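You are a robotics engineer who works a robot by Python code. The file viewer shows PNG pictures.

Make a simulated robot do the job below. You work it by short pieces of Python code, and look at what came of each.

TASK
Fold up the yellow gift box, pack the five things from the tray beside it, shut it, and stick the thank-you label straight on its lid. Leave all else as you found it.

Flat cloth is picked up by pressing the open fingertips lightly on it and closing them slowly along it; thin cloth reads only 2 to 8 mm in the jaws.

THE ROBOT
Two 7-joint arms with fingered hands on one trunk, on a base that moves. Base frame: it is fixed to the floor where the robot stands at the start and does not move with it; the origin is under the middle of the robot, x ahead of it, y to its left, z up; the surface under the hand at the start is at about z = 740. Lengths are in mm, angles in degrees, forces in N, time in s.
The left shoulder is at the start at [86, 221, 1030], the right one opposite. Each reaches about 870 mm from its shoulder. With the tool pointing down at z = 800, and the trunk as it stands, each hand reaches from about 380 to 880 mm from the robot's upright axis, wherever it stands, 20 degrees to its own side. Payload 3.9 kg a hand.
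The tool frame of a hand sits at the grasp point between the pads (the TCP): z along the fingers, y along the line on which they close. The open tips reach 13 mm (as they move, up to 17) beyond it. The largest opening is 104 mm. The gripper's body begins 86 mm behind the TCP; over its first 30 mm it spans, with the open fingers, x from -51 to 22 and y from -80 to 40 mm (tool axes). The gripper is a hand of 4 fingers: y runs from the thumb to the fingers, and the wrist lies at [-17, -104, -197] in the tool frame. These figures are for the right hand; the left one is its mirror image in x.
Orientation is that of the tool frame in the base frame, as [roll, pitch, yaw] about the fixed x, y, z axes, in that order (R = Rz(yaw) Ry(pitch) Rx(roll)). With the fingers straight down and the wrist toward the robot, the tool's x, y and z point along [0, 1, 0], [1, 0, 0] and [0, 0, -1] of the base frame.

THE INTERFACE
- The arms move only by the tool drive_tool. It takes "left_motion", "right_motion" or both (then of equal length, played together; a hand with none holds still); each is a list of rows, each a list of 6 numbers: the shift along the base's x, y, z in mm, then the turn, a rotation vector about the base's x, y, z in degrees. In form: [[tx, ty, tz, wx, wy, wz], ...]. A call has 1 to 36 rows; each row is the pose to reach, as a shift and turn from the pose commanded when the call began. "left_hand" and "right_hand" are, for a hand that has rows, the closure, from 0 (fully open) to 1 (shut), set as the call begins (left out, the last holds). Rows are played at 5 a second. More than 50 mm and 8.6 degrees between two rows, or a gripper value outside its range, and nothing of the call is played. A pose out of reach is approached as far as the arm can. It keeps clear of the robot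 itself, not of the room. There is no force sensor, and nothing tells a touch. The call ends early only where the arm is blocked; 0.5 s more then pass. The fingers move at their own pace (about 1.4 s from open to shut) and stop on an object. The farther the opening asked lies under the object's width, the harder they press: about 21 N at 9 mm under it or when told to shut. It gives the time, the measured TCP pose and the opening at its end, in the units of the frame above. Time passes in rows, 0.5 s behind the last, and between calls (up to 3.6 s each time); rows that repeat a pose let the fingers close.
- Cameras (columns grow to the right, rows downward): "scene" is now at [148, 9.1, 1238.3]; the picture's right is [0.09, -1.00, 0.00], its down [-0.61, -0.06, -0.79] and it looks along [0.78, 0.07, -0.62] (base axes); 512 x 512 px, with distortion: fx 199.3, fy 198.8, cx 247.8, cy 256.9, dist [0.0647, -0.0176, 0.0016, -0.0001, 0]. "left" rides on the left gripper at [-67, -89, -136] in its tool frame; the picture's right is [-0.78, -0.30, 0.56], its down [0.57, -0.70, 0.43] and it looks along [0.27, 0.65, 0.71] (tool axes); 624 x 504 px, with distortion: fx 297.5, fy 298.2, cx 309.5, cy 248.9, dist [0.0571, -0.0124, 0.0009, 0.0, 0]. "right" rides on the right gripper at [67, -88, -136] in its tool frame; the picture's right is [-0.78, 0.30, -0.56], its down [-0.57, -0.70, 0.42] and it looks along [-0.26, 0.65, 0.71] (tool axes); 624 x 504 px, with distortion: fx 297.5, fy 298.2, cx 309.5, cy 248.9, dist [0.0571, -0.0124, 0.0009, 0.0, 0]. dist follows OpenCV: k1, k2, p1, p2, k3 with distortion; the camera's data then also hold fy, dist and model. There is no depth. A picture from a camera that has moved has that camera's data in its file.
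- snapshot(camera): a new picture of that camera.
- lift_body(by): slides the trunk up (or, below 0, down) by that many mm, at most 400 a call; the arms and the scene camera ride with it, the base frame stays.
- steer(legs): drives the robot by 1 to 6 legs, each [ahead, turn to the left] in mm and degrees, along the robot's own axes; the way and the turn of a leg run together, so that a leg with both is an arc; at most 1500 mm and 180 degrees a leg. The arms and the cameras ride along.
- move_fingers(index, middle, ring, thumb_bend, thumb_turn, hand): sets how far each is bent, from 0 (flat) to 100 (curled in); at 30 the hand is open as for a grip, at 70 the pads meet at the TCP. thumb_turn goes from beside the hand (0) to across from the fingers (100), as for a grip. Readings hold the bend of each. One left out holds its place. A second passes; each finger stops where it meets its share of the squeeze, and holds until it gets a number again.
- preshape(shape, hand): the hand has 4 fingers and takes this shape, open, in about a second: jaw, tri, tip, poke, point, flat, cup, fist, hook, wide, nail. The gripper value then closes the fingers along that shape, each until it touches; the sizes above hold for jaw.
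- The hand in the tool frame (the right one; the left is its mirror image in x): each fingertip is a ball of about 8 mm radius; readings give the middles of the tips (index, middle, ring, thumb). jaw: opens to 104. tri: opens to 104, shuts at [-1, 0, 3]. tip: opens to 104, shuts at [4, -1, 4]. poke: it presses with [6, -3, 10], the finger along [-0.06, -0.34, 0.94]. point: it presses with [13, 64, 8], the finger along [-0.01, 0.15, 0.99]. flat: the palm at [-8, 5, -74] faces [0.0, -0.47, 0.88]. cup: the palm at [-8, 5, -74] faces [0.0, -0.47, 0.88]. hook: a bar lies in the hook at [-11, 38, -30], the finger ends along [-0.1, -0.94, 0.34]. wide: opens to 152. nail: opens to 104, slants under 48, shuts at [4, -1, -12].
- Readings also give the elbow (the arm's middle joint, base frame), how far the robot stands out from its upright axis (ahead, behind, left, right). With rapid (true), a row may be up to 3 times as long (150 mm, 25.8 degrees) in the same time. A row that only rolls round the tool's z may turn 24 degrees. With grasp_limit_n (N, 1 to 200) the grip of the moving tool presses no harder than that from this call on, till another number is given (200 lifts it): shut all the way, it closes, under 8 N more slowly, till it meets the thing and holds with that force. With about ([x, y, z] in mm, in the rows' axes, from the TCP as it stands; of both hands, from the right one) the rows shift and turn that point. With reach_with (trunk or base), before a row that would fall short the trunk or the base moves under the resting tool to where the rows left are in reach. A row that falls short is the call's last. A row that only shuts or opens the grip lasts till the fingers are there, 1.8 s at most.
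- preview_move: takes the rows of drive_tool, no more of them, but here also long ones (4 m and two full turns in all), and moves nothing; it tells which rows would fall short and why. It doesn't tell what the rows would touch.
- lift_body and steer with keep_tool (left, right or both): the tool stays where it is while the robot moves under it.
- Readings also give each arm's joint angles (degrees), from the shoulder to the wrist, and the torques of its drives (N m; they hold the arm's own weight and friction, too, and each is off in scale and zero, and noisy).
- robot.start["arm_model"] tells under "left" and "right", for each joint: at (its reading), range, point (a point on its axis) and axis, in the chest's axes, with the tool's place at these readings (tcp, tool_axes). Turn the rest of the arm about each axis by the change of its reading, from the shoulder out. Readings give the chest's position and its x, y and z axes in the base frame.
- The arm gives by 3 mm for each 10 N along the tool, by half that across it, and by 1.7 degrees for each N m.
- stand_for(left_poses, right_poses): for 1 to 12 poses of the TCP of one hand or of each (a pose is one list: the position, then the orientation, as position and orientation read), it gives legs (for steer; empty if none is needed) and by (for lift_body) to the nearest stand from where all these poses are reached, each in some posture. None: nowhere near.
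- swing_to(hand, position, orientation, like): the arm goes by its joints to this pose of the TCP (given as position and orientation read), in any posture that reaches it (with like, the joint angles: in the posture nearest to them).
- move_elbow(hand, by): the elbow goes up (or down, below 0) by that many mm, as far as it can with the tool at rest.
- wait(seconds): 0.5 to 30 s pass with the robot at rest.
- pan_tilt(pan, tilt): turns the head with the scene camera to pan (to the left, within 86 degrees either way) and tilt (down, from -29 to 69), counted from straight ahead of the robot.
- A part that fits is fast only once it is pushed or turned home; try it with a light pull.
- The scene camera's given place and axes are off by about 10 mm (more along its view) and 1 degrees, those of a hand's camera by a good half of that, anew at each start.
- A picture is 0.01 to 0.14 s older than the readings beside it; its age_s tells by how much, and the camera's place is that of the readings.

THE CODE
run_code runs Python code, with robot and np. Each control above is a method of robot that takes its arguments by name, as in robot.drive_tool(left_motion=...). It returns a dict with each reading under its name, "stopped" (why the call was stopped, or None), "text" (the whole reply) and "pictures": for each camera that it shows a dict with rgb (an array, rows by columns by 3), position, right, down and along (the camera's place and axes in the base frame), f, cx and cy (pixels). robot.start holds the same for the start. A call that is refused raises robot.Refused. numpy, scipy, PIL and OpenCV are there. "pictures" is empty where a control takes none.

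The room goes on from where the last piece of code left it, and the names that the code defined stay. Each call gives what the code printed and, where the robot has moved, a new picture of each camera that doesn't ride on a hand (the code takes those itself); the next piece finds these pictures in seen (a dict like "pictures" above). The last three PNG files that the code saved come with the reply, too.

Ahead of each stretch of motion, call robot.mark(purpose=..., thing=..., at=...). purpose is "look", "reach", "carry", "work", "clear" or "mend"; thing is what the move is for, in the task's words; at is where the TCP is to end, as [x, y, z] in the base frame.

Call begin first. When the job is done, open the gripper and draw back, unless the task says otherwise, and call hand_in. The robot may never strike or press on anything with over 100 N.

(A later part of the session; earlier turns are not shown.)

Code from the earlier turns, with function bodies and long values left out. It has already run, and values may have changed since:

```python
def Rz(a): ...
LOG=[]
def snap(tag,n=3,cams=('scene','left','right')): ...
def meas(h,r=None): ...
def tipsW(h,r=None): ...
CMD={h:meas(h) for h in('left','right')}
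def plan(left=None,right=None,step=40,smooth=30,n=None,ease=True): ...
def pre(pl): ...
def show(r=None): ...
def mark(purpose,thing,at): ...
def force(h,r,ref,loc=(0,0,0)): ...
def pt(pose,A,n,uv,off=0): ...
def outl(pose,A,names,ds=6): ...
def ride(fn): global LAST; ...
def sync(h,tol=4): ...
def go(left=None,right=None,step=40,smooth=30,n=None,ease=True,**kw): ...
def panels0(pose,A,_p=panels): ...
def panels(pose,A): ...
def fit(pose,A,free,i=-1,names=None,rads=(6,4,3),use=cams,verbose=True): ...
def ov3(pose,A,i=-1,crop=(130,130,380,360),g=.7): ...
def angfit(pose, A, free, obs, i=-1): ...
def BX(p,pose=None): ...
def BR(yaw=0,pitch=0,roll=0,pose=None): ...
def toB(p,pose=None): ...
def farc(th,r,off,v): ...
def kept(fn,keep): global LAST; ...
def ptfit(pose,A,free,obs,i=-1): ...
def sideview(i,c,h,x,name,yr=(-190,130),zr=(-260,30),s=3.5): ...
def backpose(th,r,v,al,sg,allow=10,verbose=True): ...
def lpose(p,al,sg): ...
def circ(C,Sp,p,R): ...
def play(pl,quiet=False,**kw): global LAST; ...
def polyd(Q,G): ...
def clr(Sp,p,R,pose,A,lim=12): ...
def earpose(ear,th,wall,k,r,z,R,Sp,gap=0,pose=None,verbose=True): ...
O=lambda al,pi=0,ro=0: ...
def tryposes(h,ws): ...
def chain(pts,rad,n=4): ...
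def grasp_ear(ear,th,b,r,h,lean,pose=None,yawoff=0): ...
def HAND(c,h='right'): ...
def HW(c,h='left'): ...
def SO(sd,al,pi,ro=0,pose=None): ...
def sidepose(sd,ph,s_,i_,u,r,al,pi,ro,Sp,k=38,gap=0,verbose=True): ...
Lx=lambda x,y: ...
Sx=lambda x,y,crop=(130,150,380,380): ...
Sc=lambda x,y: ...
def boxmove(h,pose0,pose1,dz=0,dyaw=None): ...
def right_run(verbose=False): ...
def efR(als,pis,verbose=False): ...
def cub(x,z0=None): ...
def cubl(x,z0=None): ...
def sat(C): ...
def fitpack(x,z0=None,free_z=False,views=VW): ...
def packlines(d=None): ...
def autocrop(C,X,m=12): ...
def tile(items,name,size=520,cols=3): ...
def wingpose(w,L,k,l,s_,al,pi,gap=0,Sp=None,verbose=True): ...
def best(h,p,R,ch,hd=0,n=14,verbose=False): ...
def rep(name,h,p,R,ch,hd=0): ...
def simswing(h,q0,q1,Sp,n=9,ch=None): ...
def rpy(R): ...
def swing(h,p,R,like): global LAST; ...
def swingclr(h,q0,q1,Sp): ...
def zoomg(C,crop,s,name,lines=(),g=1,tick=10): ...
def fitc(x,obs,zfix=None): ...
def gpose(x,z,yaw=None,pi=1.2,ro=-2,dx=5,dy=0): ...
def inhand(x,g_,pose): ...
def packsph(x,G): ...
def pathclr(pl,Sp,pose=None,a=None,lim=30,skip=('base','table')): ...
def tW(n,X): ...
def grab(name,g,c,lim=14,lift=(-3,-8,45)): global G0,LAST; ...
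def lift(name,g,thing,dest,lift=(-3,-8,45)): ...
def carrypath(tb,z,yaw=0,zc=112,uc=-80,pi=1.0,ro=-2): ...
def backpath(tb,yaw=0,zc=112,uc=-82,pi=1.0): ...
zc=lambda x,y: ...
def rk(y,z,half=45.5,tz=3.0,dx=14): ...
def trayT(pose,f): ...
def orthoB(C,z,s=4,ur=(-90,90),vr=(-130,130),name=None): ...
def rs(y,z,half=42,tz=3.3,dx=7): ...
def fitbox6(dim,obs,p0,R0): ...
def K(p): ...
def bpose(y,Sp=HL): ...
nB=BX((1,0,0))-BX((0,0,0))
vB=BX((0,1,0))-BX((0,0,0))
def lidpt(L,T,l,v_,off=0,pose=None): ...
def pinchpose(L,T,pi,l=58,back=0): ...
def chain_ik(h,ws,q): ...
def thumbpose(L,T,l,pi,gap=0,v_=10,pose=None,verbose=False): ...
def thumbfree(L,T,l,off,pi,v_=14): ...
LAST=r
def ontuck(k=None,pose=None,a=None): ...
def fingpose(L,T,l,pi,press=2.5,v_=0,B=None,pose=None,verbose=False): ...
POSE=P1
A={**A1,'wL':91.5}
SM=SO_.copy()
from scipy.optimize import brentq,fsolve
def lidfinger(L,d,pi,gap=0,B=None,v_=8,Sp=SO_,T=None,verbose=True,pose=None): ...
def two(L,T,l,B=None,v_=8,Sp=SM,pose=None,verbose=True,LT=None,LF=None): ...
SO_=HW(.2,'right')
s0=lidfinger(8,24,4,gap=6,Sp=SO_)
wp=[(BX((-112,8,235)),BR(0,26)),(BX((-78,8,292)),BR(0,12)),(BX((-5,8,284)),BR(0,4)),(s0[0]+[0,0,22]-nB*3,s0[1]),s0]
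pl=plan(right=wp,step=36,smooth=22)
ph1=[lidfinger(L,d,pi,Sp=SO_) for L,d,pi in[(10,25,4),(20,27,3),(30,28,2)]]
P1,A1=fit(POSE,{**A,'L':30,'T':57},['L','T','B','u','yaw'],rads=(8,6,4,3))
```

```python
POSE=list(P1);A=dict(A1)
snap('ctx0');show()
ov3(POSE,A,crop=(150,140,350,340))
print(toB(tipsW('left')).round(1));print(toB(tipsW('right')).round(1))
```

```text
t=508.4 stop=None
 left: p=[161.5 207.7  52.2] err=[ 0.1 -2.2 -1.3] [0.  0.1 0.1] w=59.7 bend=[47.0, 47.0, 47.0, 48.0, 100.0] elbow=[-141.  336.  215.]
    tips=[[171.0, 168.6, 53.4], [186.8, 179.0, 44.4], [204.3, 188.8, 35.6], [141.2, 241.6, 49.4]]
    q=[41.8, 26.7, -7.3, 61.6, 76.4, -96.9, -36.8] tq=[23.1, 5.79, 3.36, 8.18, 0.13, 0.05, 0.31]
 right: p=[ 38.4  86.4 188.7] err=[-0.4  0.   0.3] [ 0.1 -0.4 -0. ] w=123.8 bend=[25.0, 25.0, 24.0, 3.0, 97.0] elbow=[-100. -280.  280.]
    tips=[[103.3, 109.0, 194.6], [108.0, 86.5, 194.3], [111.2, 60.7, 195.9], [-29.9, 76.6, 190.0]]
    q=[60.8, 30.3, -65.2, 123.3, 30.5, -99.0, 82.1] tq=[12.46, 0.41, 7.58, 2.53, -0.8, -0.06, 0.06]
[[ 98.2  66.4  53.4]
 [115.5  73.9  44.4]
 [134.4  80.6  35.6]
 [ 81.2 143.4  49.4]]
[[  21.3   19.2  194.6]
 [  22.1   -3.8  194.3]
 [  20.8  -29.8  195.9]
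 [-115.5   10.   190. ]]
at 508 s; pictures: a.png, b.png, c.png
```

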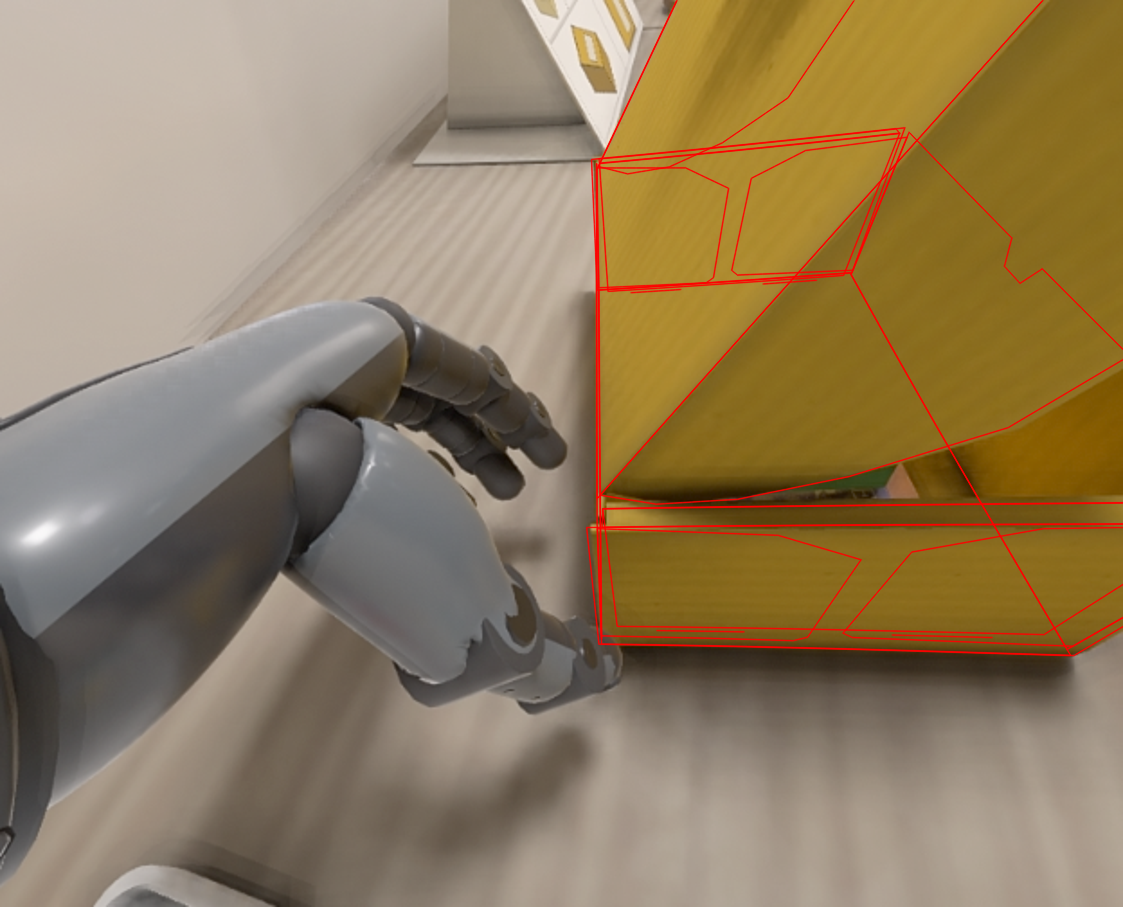

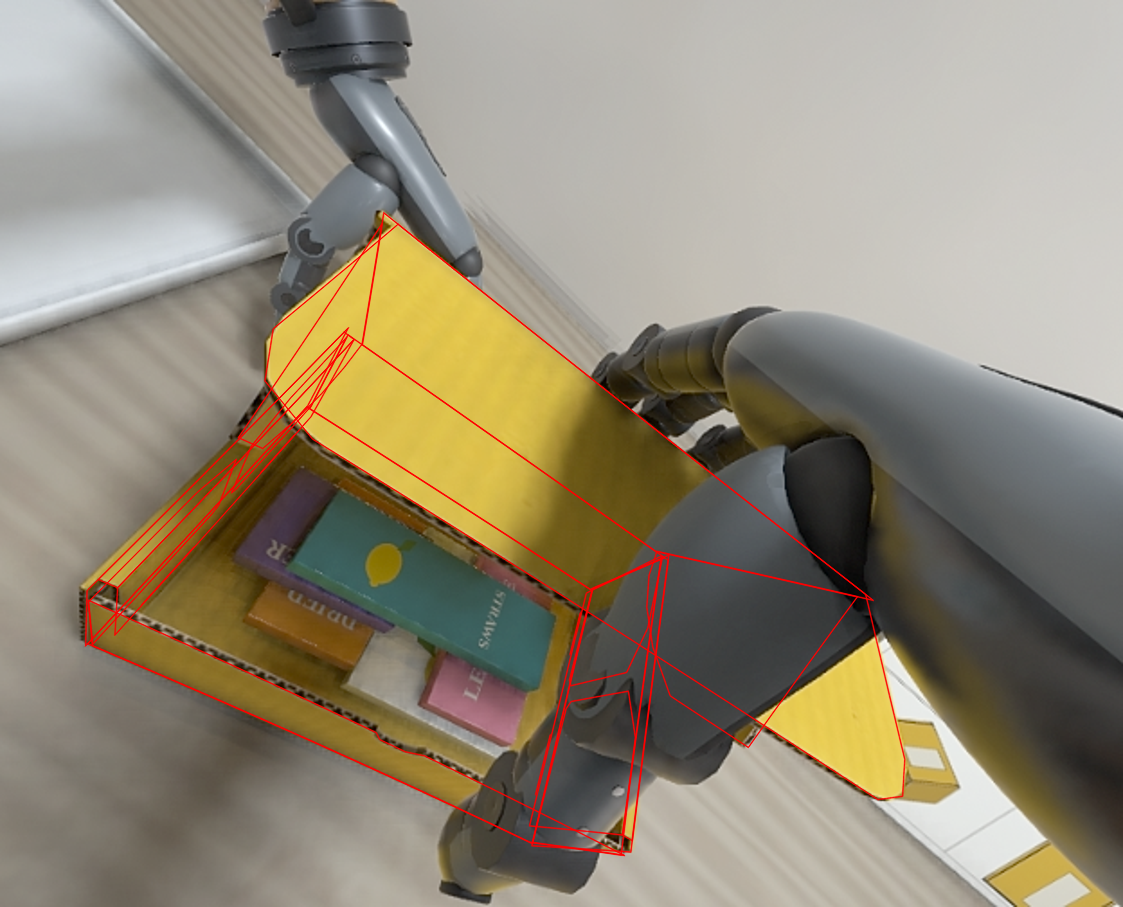

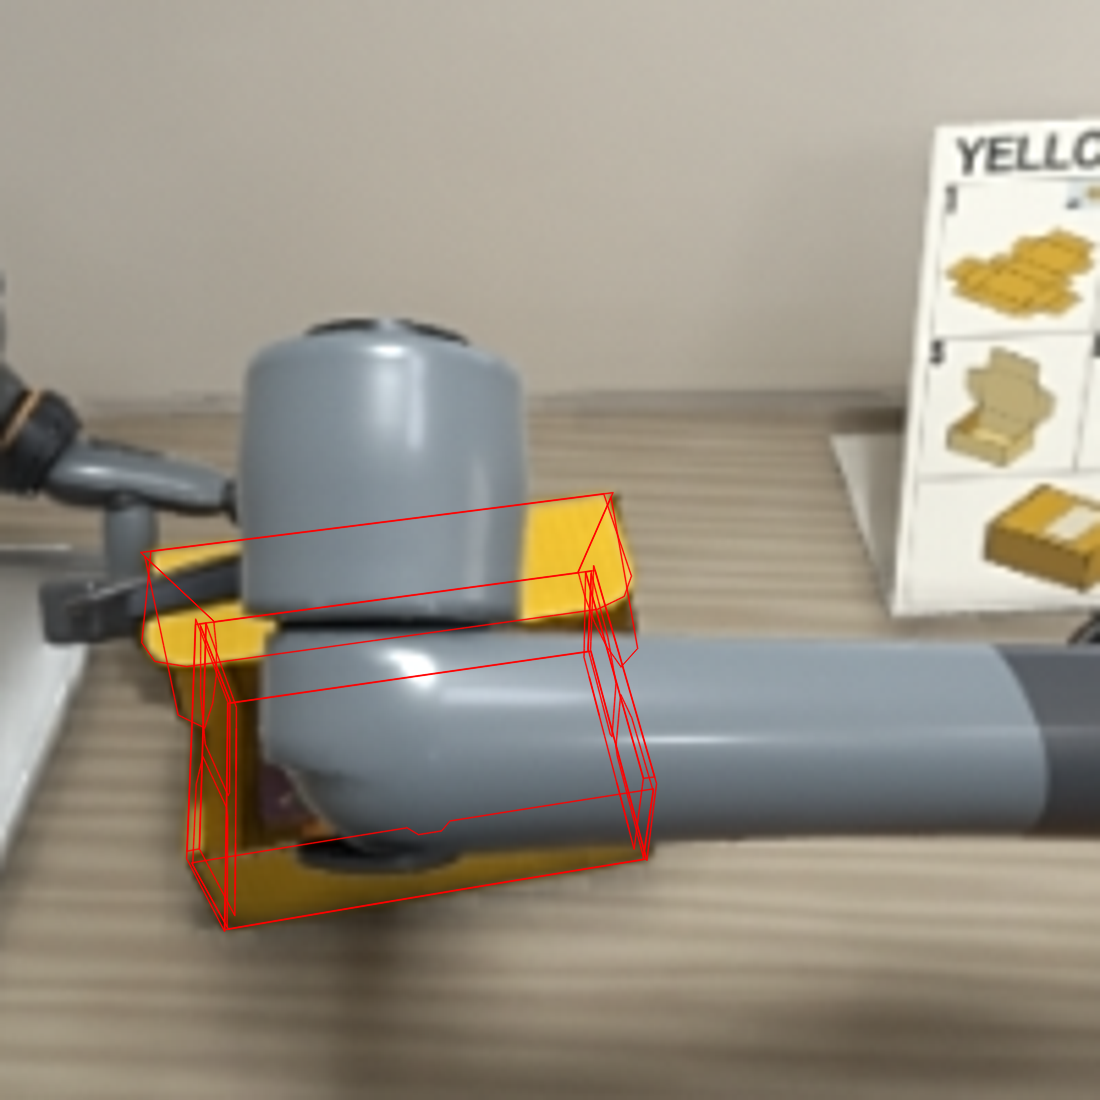

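```python
TL=panels(POSE,A)[0]['L'];print(((tipsW('right')-TL[:3,3])@TL[:3,:3]).round(1))
for L,d,pi in[(28.3,25,2),(35,25,2),(42,26,1),(50,27,0),(50,27,-4),(50,27,4)]:
    lidfinger(L,d,pi)
for s in [(50,57,62),(50,70,60),(50,85,57),(51,98,54),(53,107,52),(59,107,52),(64,105,50)]:
    two(*s)
print(SM[[12,25,38,51]])
print(nB,vB)
```

```text
[[285.7  19.2  -6.4]
 [285.1  -3.8  -7. ]
 [287.1 -29.8  -6.7]
 [349.2  10.  114.8]]
(28.3, 25, 2) [-38.   8. 201.] thumb l,off 98 -24 {'L': (12, -0.4), 'T': (46, 2.9)}
(35, 25, 2) [-51.   8. 194.] thumb l,off 98 -10 {'L': (12, -0.3), 'T': (48, 5.8)}
(42, 26, 1) [-63.   8. 185.] thumb l,off 96 6 {'L': (12, -0.1), 'T': (50, 10.4)}
(50, 27, 0) [-75.   8. 173.] thumb l,off 90 23 {'L': (25, -0.0), 'T': (51, 18.0)}
(50, 27, -4) [-75.   8. 177.] thumb l,off 87 31 {'L': (25, -0.0), 'T': (12, 19.1)}
(50, 27, 4) [-75.   8. 169.] thumb l,off 93 15 {'L': (25, -0.0), 'T': (51, 13.7)}
(50, 57, 62) pitch 3 d 21 thumb [-104.    8.  168.] edge [-114.    0.  155.] {'L': (25, 0.0), 'T': (51, 0.3)}
(50, 70, 60) pitch 9 d 26 thumb [-99.   8. 156.] edge [-107.    0.  139.] {'L': (12, -0.1), 'T': (51, 0.3)}
(50, 85, 57) pitch 12 d 38 thumb [-89.   8. 144.] edge [-95.  -0. 124.] {'L': (12, -0.1), 'T': (51, 0.3)}
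(51, 98, 54) pitch 12 d 52 thumb [-80.   8. 134.] edge [-82.  -0. 111.] {'L': (12, -0.1), 'T': (51, 0.3)}
(53, 107, 52) pitch 11 d 62 thumb [-73.   8. 126.] edge [-72.  -0. 100.] {'L': (12, -0.1), 'T': (51, 0.3)}
(59, 107, 52) pitch 17 d 62 thumb [-77.   8. 110.] edge [-73.  -0.  85.] {'L': (12, -0.1), 'T': (51, 0.3)}
(64, 105, 50) pitch 21 d 62 thumb [-80.   8.  99.] edge [-75.   0.  72.] {'F': (51, 8.5), 'L': (12, -0.0), 'T': (51, 0.3)}
[[ 12.    59.     3.     8.  ]
 [-11.    60.     4.     8.  ]
 [-35.    60.     0.     8.  ]
 [  0.   -24.3    4.92   8.  ]]
[0.98794245 0.15482158 0.        ] [-0.15482158  0.98794245  0.        ]
at 508 s; pictures: none, as the robot has not moved
```

```python
wp=[lidfinger(L,d,pi,verbose=False) for L,d,pi in[(36,28,2),(43,28,1),(50,27,0)]]
mark('work','the box lid',wp[-1][0])
go(right=wp,step=10,smooth=5)
snap('lid50')
P1,A1=fit(POSE,{**A,'L':50},['u','v','yaw','L','T','B'])
ov3(P1,A1,crop=(150,140,350,340))
TL=panels(P1,A1)[0]['L'];print(((tipsW('right')-TL[:3,3])@TL[:3,:3]).round(1))
```

```text
t=509.9 stop=None
 left: p=[161.5 207.8  52.2] err=[ 0.1 -2.1 -1.3] [0.  0.1 0.1] w=59.7 bend=[47.0, 47.0, 47.0, 48.0, 100.0] elbow=[-141.  336.  215.]
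    tips=[[171.0, 168.7, 53.4], [186.8, 179.1, 44.4], [204.3, 188.9, 35.6], [141.2, 241.7, 49.4]]
    q=[41.8, 26.7, -7.3, 61.6, 76.4, -96.9, -36.8] tq=[23.36, 5.37, 3.41, 8.21, 0.13, 0.02, 0.3]
 right: p=[ 12.   80.3 174.6] err=[ 1.9 -1.2  1.5] [ 0.1 -0.3 -0.1] w=124.6 bend=[26.0, 25.0, 24.0, 2.0, 97.0] elbow=[-106. -290.  270.]
    tips=[[75.8, 104.6, 177.8], [80.1, 81.1, 176.5], [85.5, 56.0, 179.2], [-56.0, 69.0, 178.5]]
    q=[58.2, 31.1, -66.4, 127.4, 30.2, -100.2, 82.9] tq=[11.17, 0.23, 7.73, 3.3, -0.7, 0.11, 0.07]
{'u': 78.0, 'v': 85.7, 'yaw': 10.4, 'L': 47.4, 'T': 58.7, 'B': 89.4} {'scene': 157, 'left': 115, 'right': 61} med 0.46
[[283.2  18.9 -15.5]
 [282.3  -5.  -14.5]
 [283.6 -30.6 -17. ]
 [382.7   7.8  77.3]]
at 510 s; pictures: scene, a.png, b.png, c.png
```

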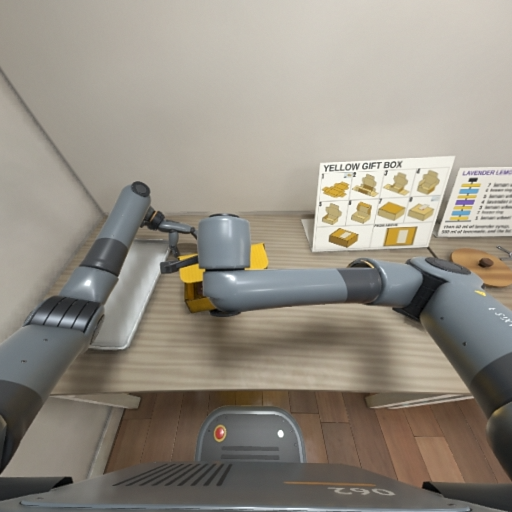

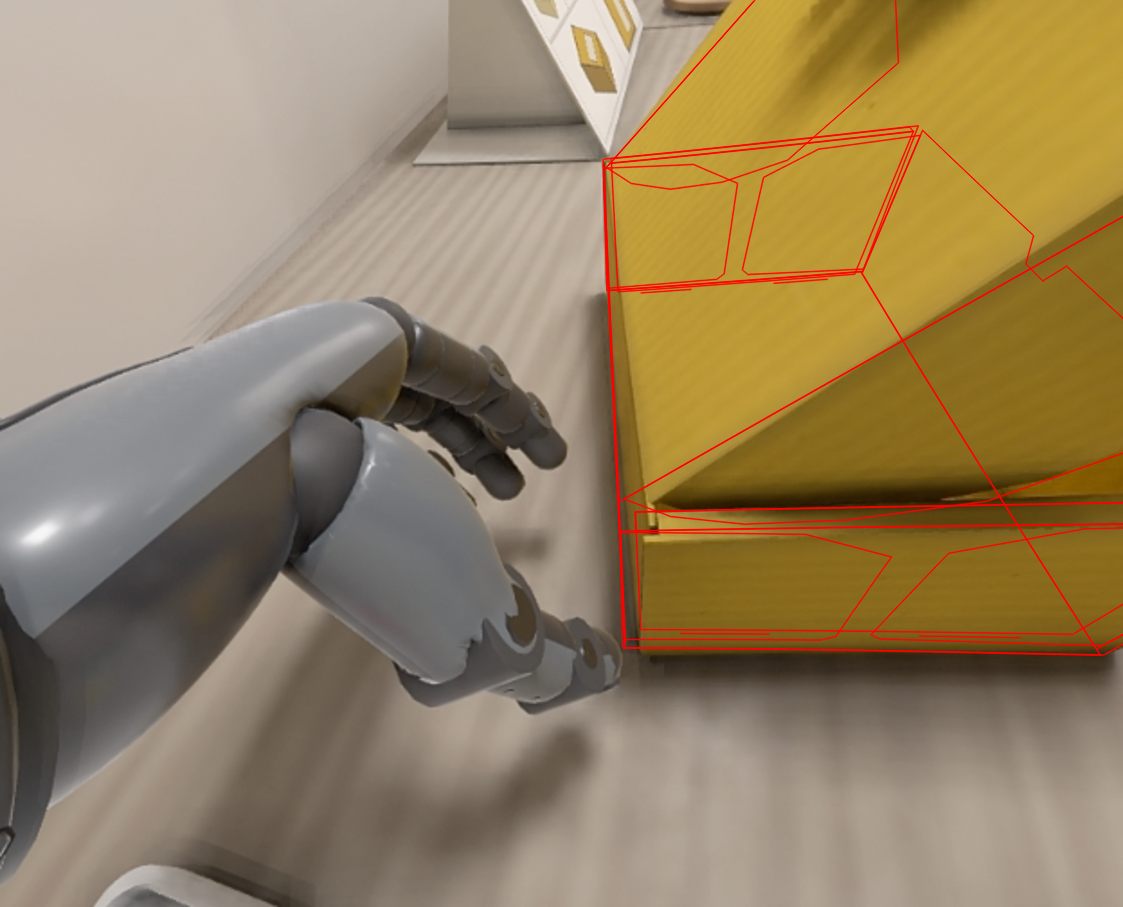

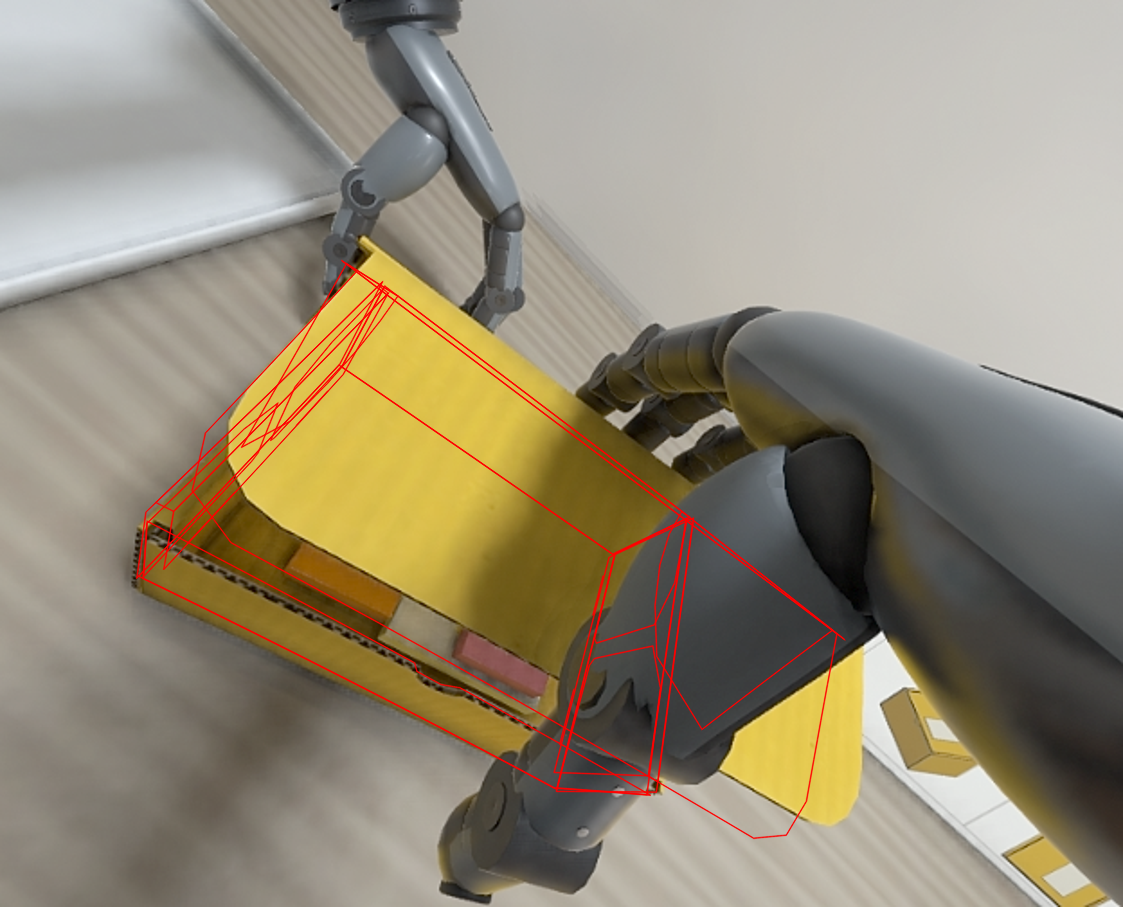

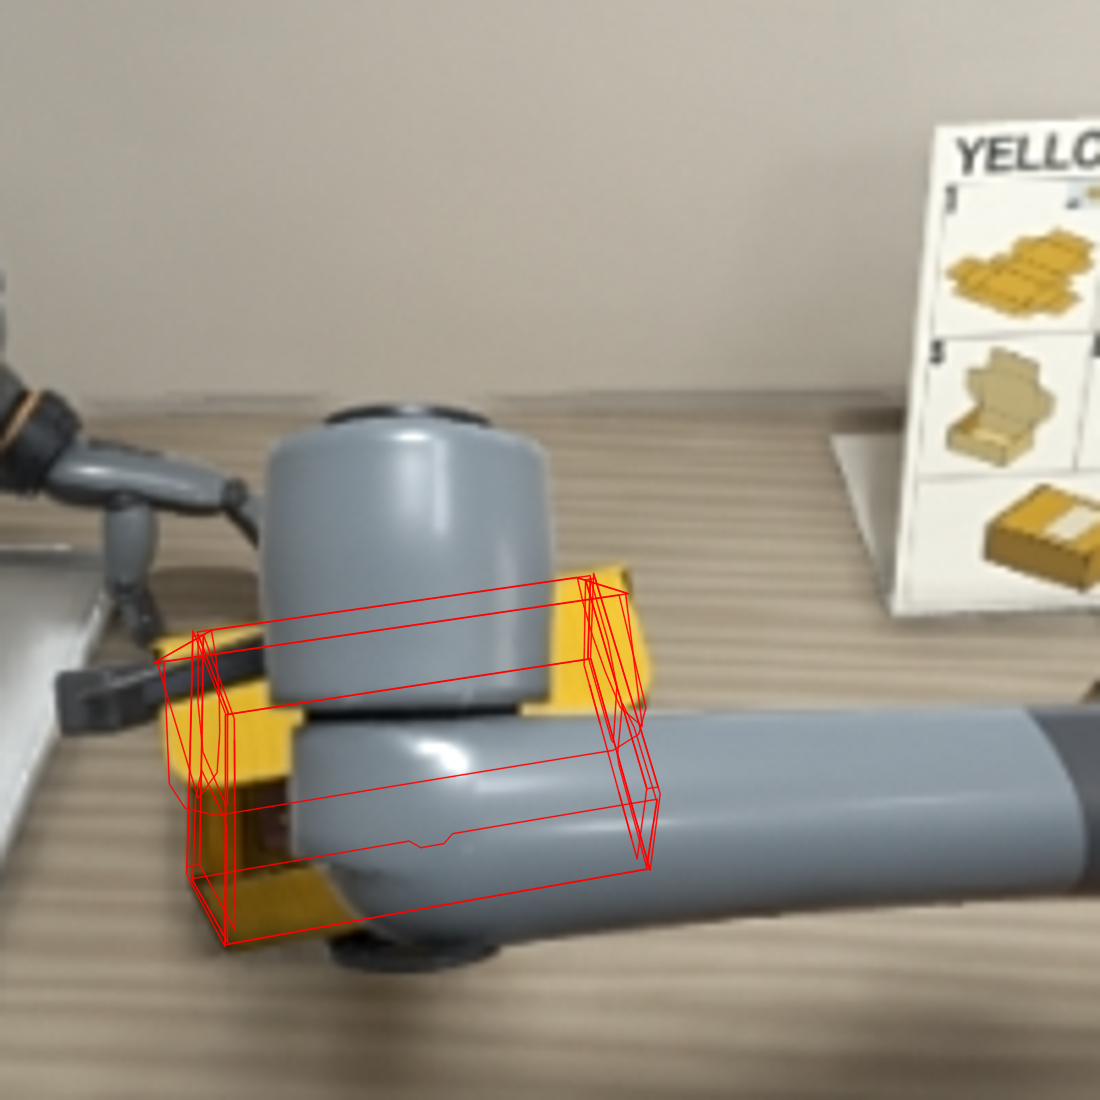

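```python
P1,A1=fit([75,86,12.5,0,0,0],{**A,'L':42,'B':91},['u','v','yaw','L','T','B'],rads=(8,6,4,3))
ov3(P1,A1,crop=(150,140,350,340))
TL=panels(P1,A1)[0]['L'];print(((tipsW('right')-TL[:3,3])@TL[:3,:3]).round(1))
print(force('right',LAST,LOG[-2]['r'],loc=(0,75,-5)))
```

```text
{'u': 75.7, 'v': 84.3, 'yaw': 11.9, 'L': 41.4, 'T': 58.0, 'B': 90.4} {'scene': 214, 'left': 143, 'right': 98} med 0.32
[[281.2  19.8  -7.9]
 [280.6  -4.1  -6.6]
 [282.6 -29.7  -8.5]
 [372.4  12.2  93.3]]
[ 1.  -0.4 -0.3]
at 510 s; pictures: a.png, b.png, c.png
```

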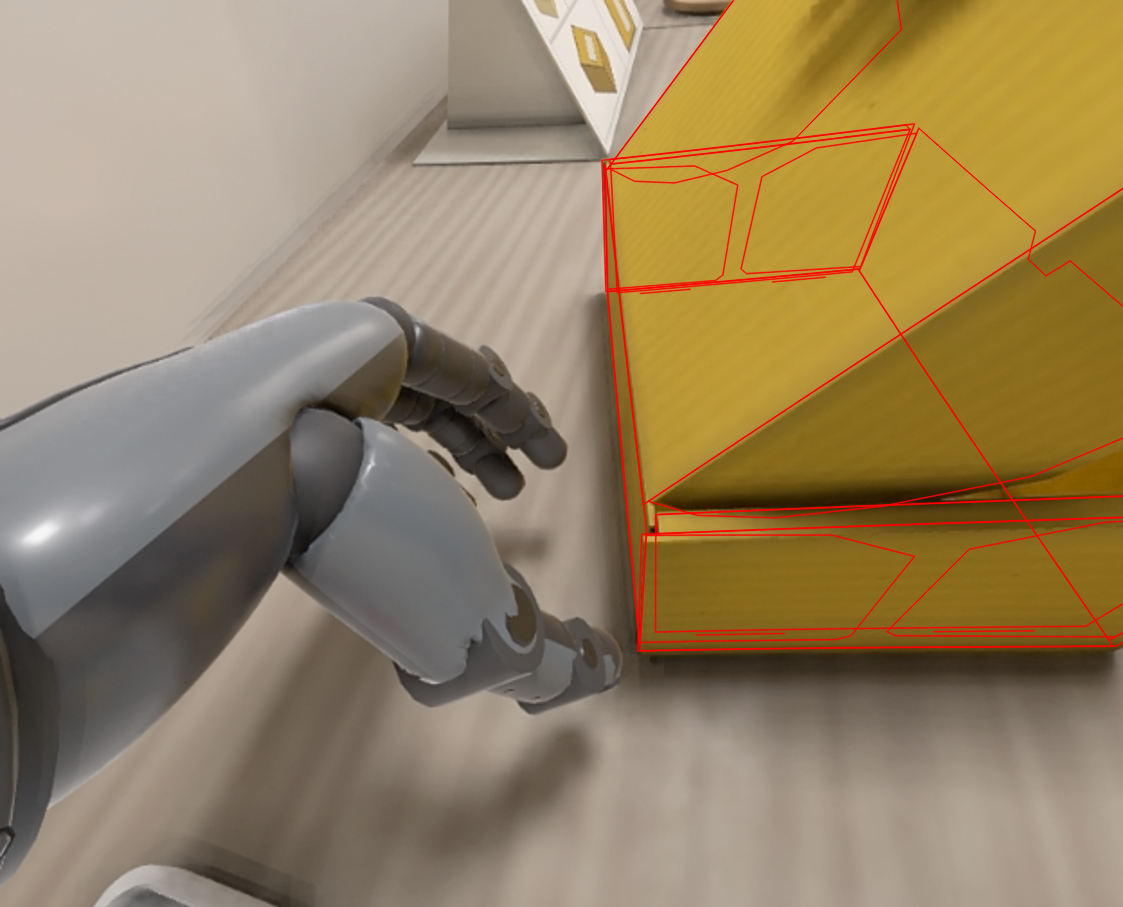

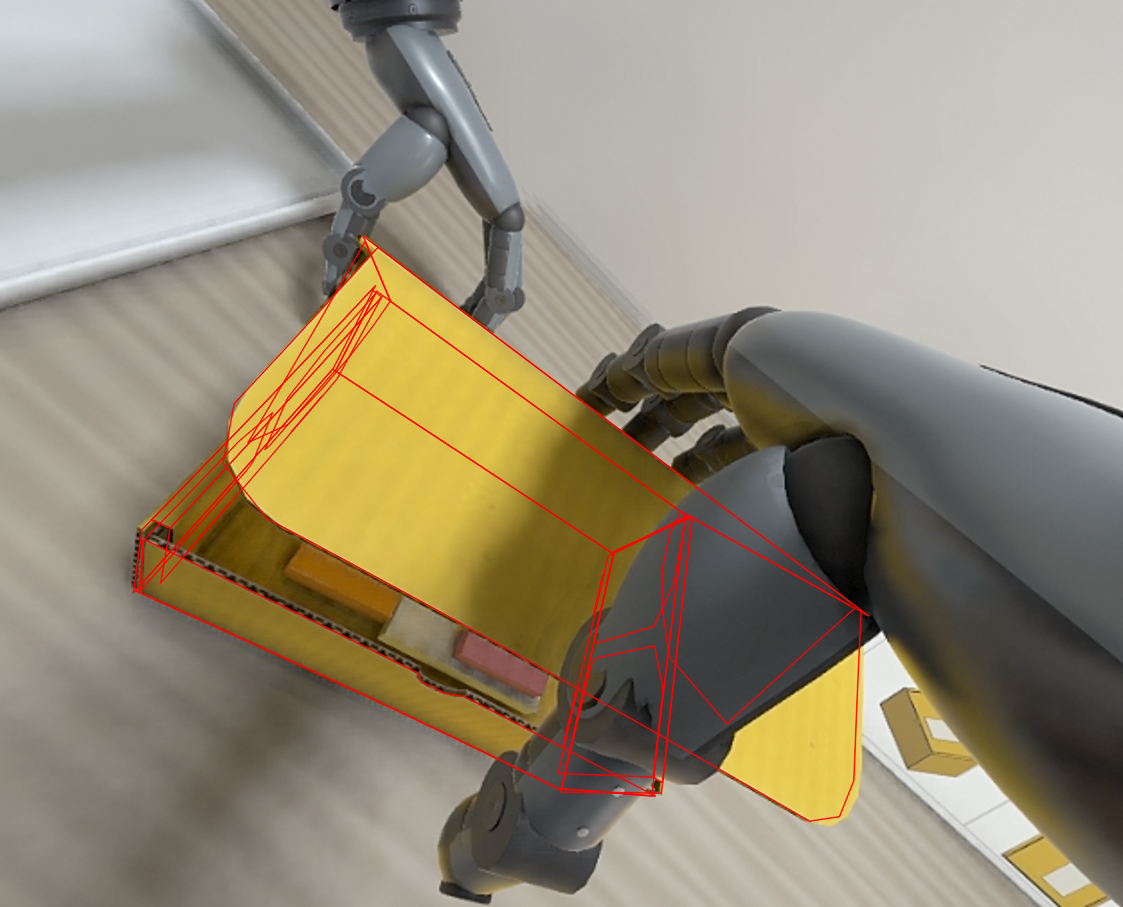

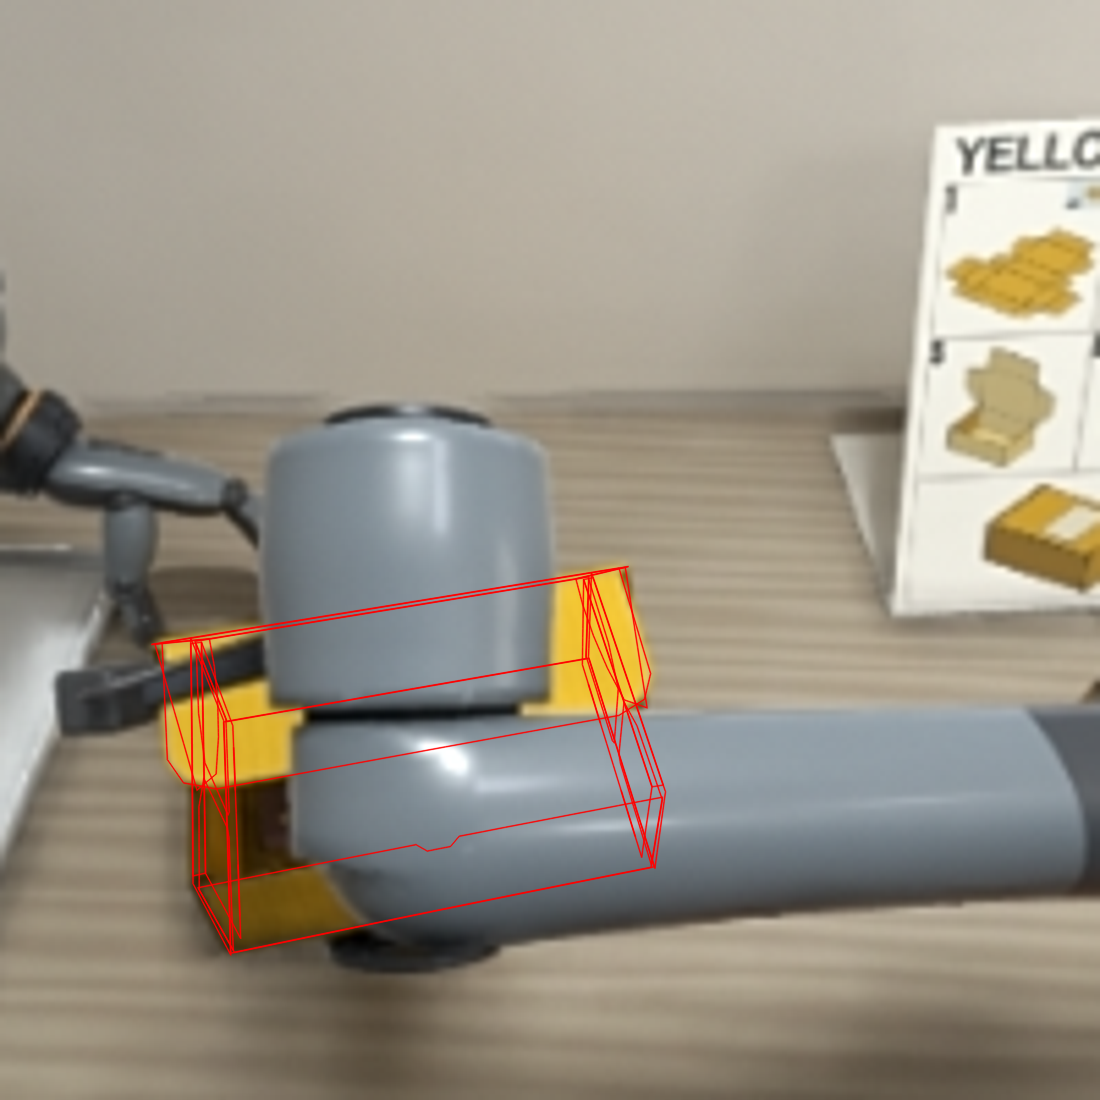

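```python
POSE=list(P1);A=dict(A1)
nB=Rz(POSE[2])@[1,0,0];vB=Rz(POSE[2])@[0,1,0]
tl=toB(tipsW('left'));print(tl.round(1))
pL,RL=CMD['left'];SL=HW(.6,'left')
print((tipsW('left')-(meas('left')[0]+SL[[12,25,38,51],:3]@meas('left')[1].T)).round(1))
for dv in(0,10,20):
  for dy in (0,8,15):
    R=Rz(dy)@RL;tip=tipsW('left')[0];loc=(tip-meas('left')[0])@meas('left')[1]
    c=BX((89.5,tl[0,1]-dv,53));p=c-R@loc
    print(dv,dy,clr(SL,p,R,POSE,{**A,'L':50},lim=25),pre(plan(left=[(p,R)]))[:60])
```

```text
[[110.7  62.8  53.4]
 [128.3  69.7  44.4]
 [147.5  75.7  35.6]
 [ 96.6 140.4  49.4]]
[[ 1.5 -0.3  1.8]
 [ 1.4  1.9  3.7]
 [ 0.6  1.6  2.5]
 [ 0.6  1.1  1.3]]
0 0 {'B': (12, -0.8), 'L': (8, 15.0), 'oL': (51, 9.8), 'sL': (45, 15.4), 'iL': (51, 17.5), 'eBL': (51, 11.8), 'wL': (45, 23.1), 'table': (38, 24.8)} every row is in reach
left fingertips at the last pose, as n
0 8 {'B': (12, -0.9), 'L': (8, 15.6), 'oL': (51, 7.0), 'sL': (45, 10.4), 'iL': (51, 14.7), 'eBL': (51, 9.0), 'wL': (45, 19.6), 'table': (38, 24.8)} every row is in reach
left fingertips at the last pose, as n
0 15 {'B': (12, -0.9), 'L': (7, 15.9), 'oL': (51, 3.3), 'sL': (45, 8.2), 'iL': (51, 11.0), 'eBL': (51, 5.3), 'wL': (46, 17.8), 'table': (38, 24.8)} every row is in reach
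left fingertips at the last pose, as n
10 0 {'B': (12, -0.8), 'L': (45, 14.0), 'oL': (51, -0.2), 'sL': (46, 8.0), 'iL': (51, 7.5), 'eBL': (51, 1.8), 'wL': (46, 14.3), 'table': (38, 24.8)} every row is in reach
left fingertips at the last pose, as n
10 8 {'B': (12, -0.9), 'L': (45, 10.3), 'oL': (51, -3.0), 'sL': (45, 0.8), 'iL': (51, 4.7), 'eBL': (51, -1.0), 'wL': (45, 9.8), 'table': (38, 24.8)} every row is in reach
left fingertips at the last pose, as n
10 15 {'B': (12, -0.9), 'L': (45, 9.2), 'oL': (51, -6.7), 'sL': (45, -1.7), 'iL': (51, 1.0), 'eBL': (51, -4.7), 'wL': (46, 7.8), 'table': (38, 24.8)} every row is in reach
left fingertips at the last pose, as n
20 0 {'B': (49, -7.0), 'L': (46, 5.7), 'oL': (49, -9.8), 'sL': (46, 3.7), 'iL': (51, -2.5), 'eBL': (51, -8.2), 'wL': (46, 6.6), 'table': (38, 24.8)} every row is in reach
left fingertips at the last pose, as n
20 8 {'B': (45, -7.9), 'L': (45, 0.4), 'oL': (46, -11.0), 'sL': (45, -6.9), 'iL': (51, -5.3), 'eBL': (49, -9.7), 'wL': (45, 0.1), 'table': (38, 24.8)} every row is in reach
left fingertips at the last pose, as n
20 15 {'B': (45, -4.2), 'L': (44, -0.5), 'oL': (45, -12.7), 'sL': (45, -11.2), 'iL': (51, -8.7), 'eBL': (46, -11.0), 'wL': (46, -2.2), 'table': (38, 24.8)} every row is in reach
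left fingertips at the last pose, as n
at 510 s; pictures: scene
```

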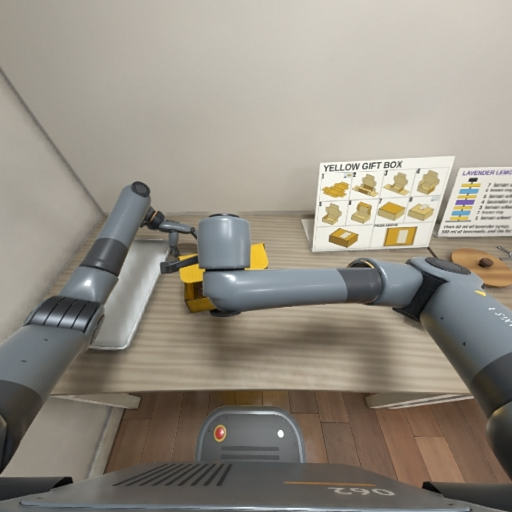

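```python
wp=[lidfinger(L,d,pi,gap=-1.5,verbose=False) for L,d,pi in[(46,31,0),(52,29,0)]]
pl_=pL+BX((88,61,53.4))-tipsW('left')[0]
mark('work','the box lid',wp[-1][0])
go(left=[(pl_,RL)],right=wp,n=4,smooth=5)
snap('lid50b')
P1,A1=fit([73,84,12.3,0,0,0],{**A,'L':49},['u','v','yaw','L','T','B'],rads=(8,6,4,3))
ov3(P1,A1,crop=(150,140,350,340))
TL=panels(P1,A1)[0]['L'];print(((tipsW('right')-TL[:3,3])@TL[:3,:3]).round(1));print(ontuck(pose=P1,a=A1));print(toB(tipsW('left'),P1).round(1))
```

```text
t=511.9 stop=None
 left: p=[139.7 202.8  54. ] err=[ 0.2 -0.6  0.5] [0.  0.1 0.1] w=59.7 bend=[47.0, 47.0, 47.0, 48.0, 100.0] elbow=[-165.  344.  194.]
    tips=[[149.3, 163.7, 55.2], [165.0, 174.1, 46.2], [182.6, 183.9, 37.4], [119.5, 236.7, 51.2]]
    q=[36.0, 26.9, -6.4, 71.2, 76.5, -97.7, -32.8] tq=[22.73, 5.55, 4.0, 8.15, 0.2, -0.03, 0.35]
 right: p=[  2.1  77.3 170.4] err=[1.4 0.7 1.5] [ 0.2 -0.4 -0.1] w=123.8 bend=[26.0, 25.0, 24.0, 2.0, 97.0] elbow=[-110. -296.  267.]
    tips=[[65.0, 104.0, 173.7], [70.8, 80.5, 171.6], [76.5, 55.8, 175.1], [-65.4, 63.6, 174.1]]
    q=[56.9, 32.6, -66.8, 129.8, 29.5, -99.3, 81.8] tq=[11.2, 1.11, 7.67, 3.41, -0.9, 0.09, 0.08]
{'u': 72.5, 'v': 83.8, 'yaw': 11.6, 'L': 43.6, 'T': 56.9, 'B': 91.2} {'scene': 246, 'left': 140, 'right': 122} med 0.25
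[[282.2  21.3  -7. ]
 [279.9  -2.9  -6.2]
 [282.  -28.2  -9.2]
 [378.2   7.9  89.1]]
[[-23.3  21.3  22.8]
 [-23.8  -2.9  25.1]
 [-25.1 -28.2  21.8]
 [109.7   7.9  -5.1]]
[[ 91.3  62.9  55.2]
 [108.8  69.9  46.2]
 [128.   76.   37.4]
 [ 76.7 140.4  51.2]]
at 512 s; pictures: scene, a.png, b.png, c.png
```

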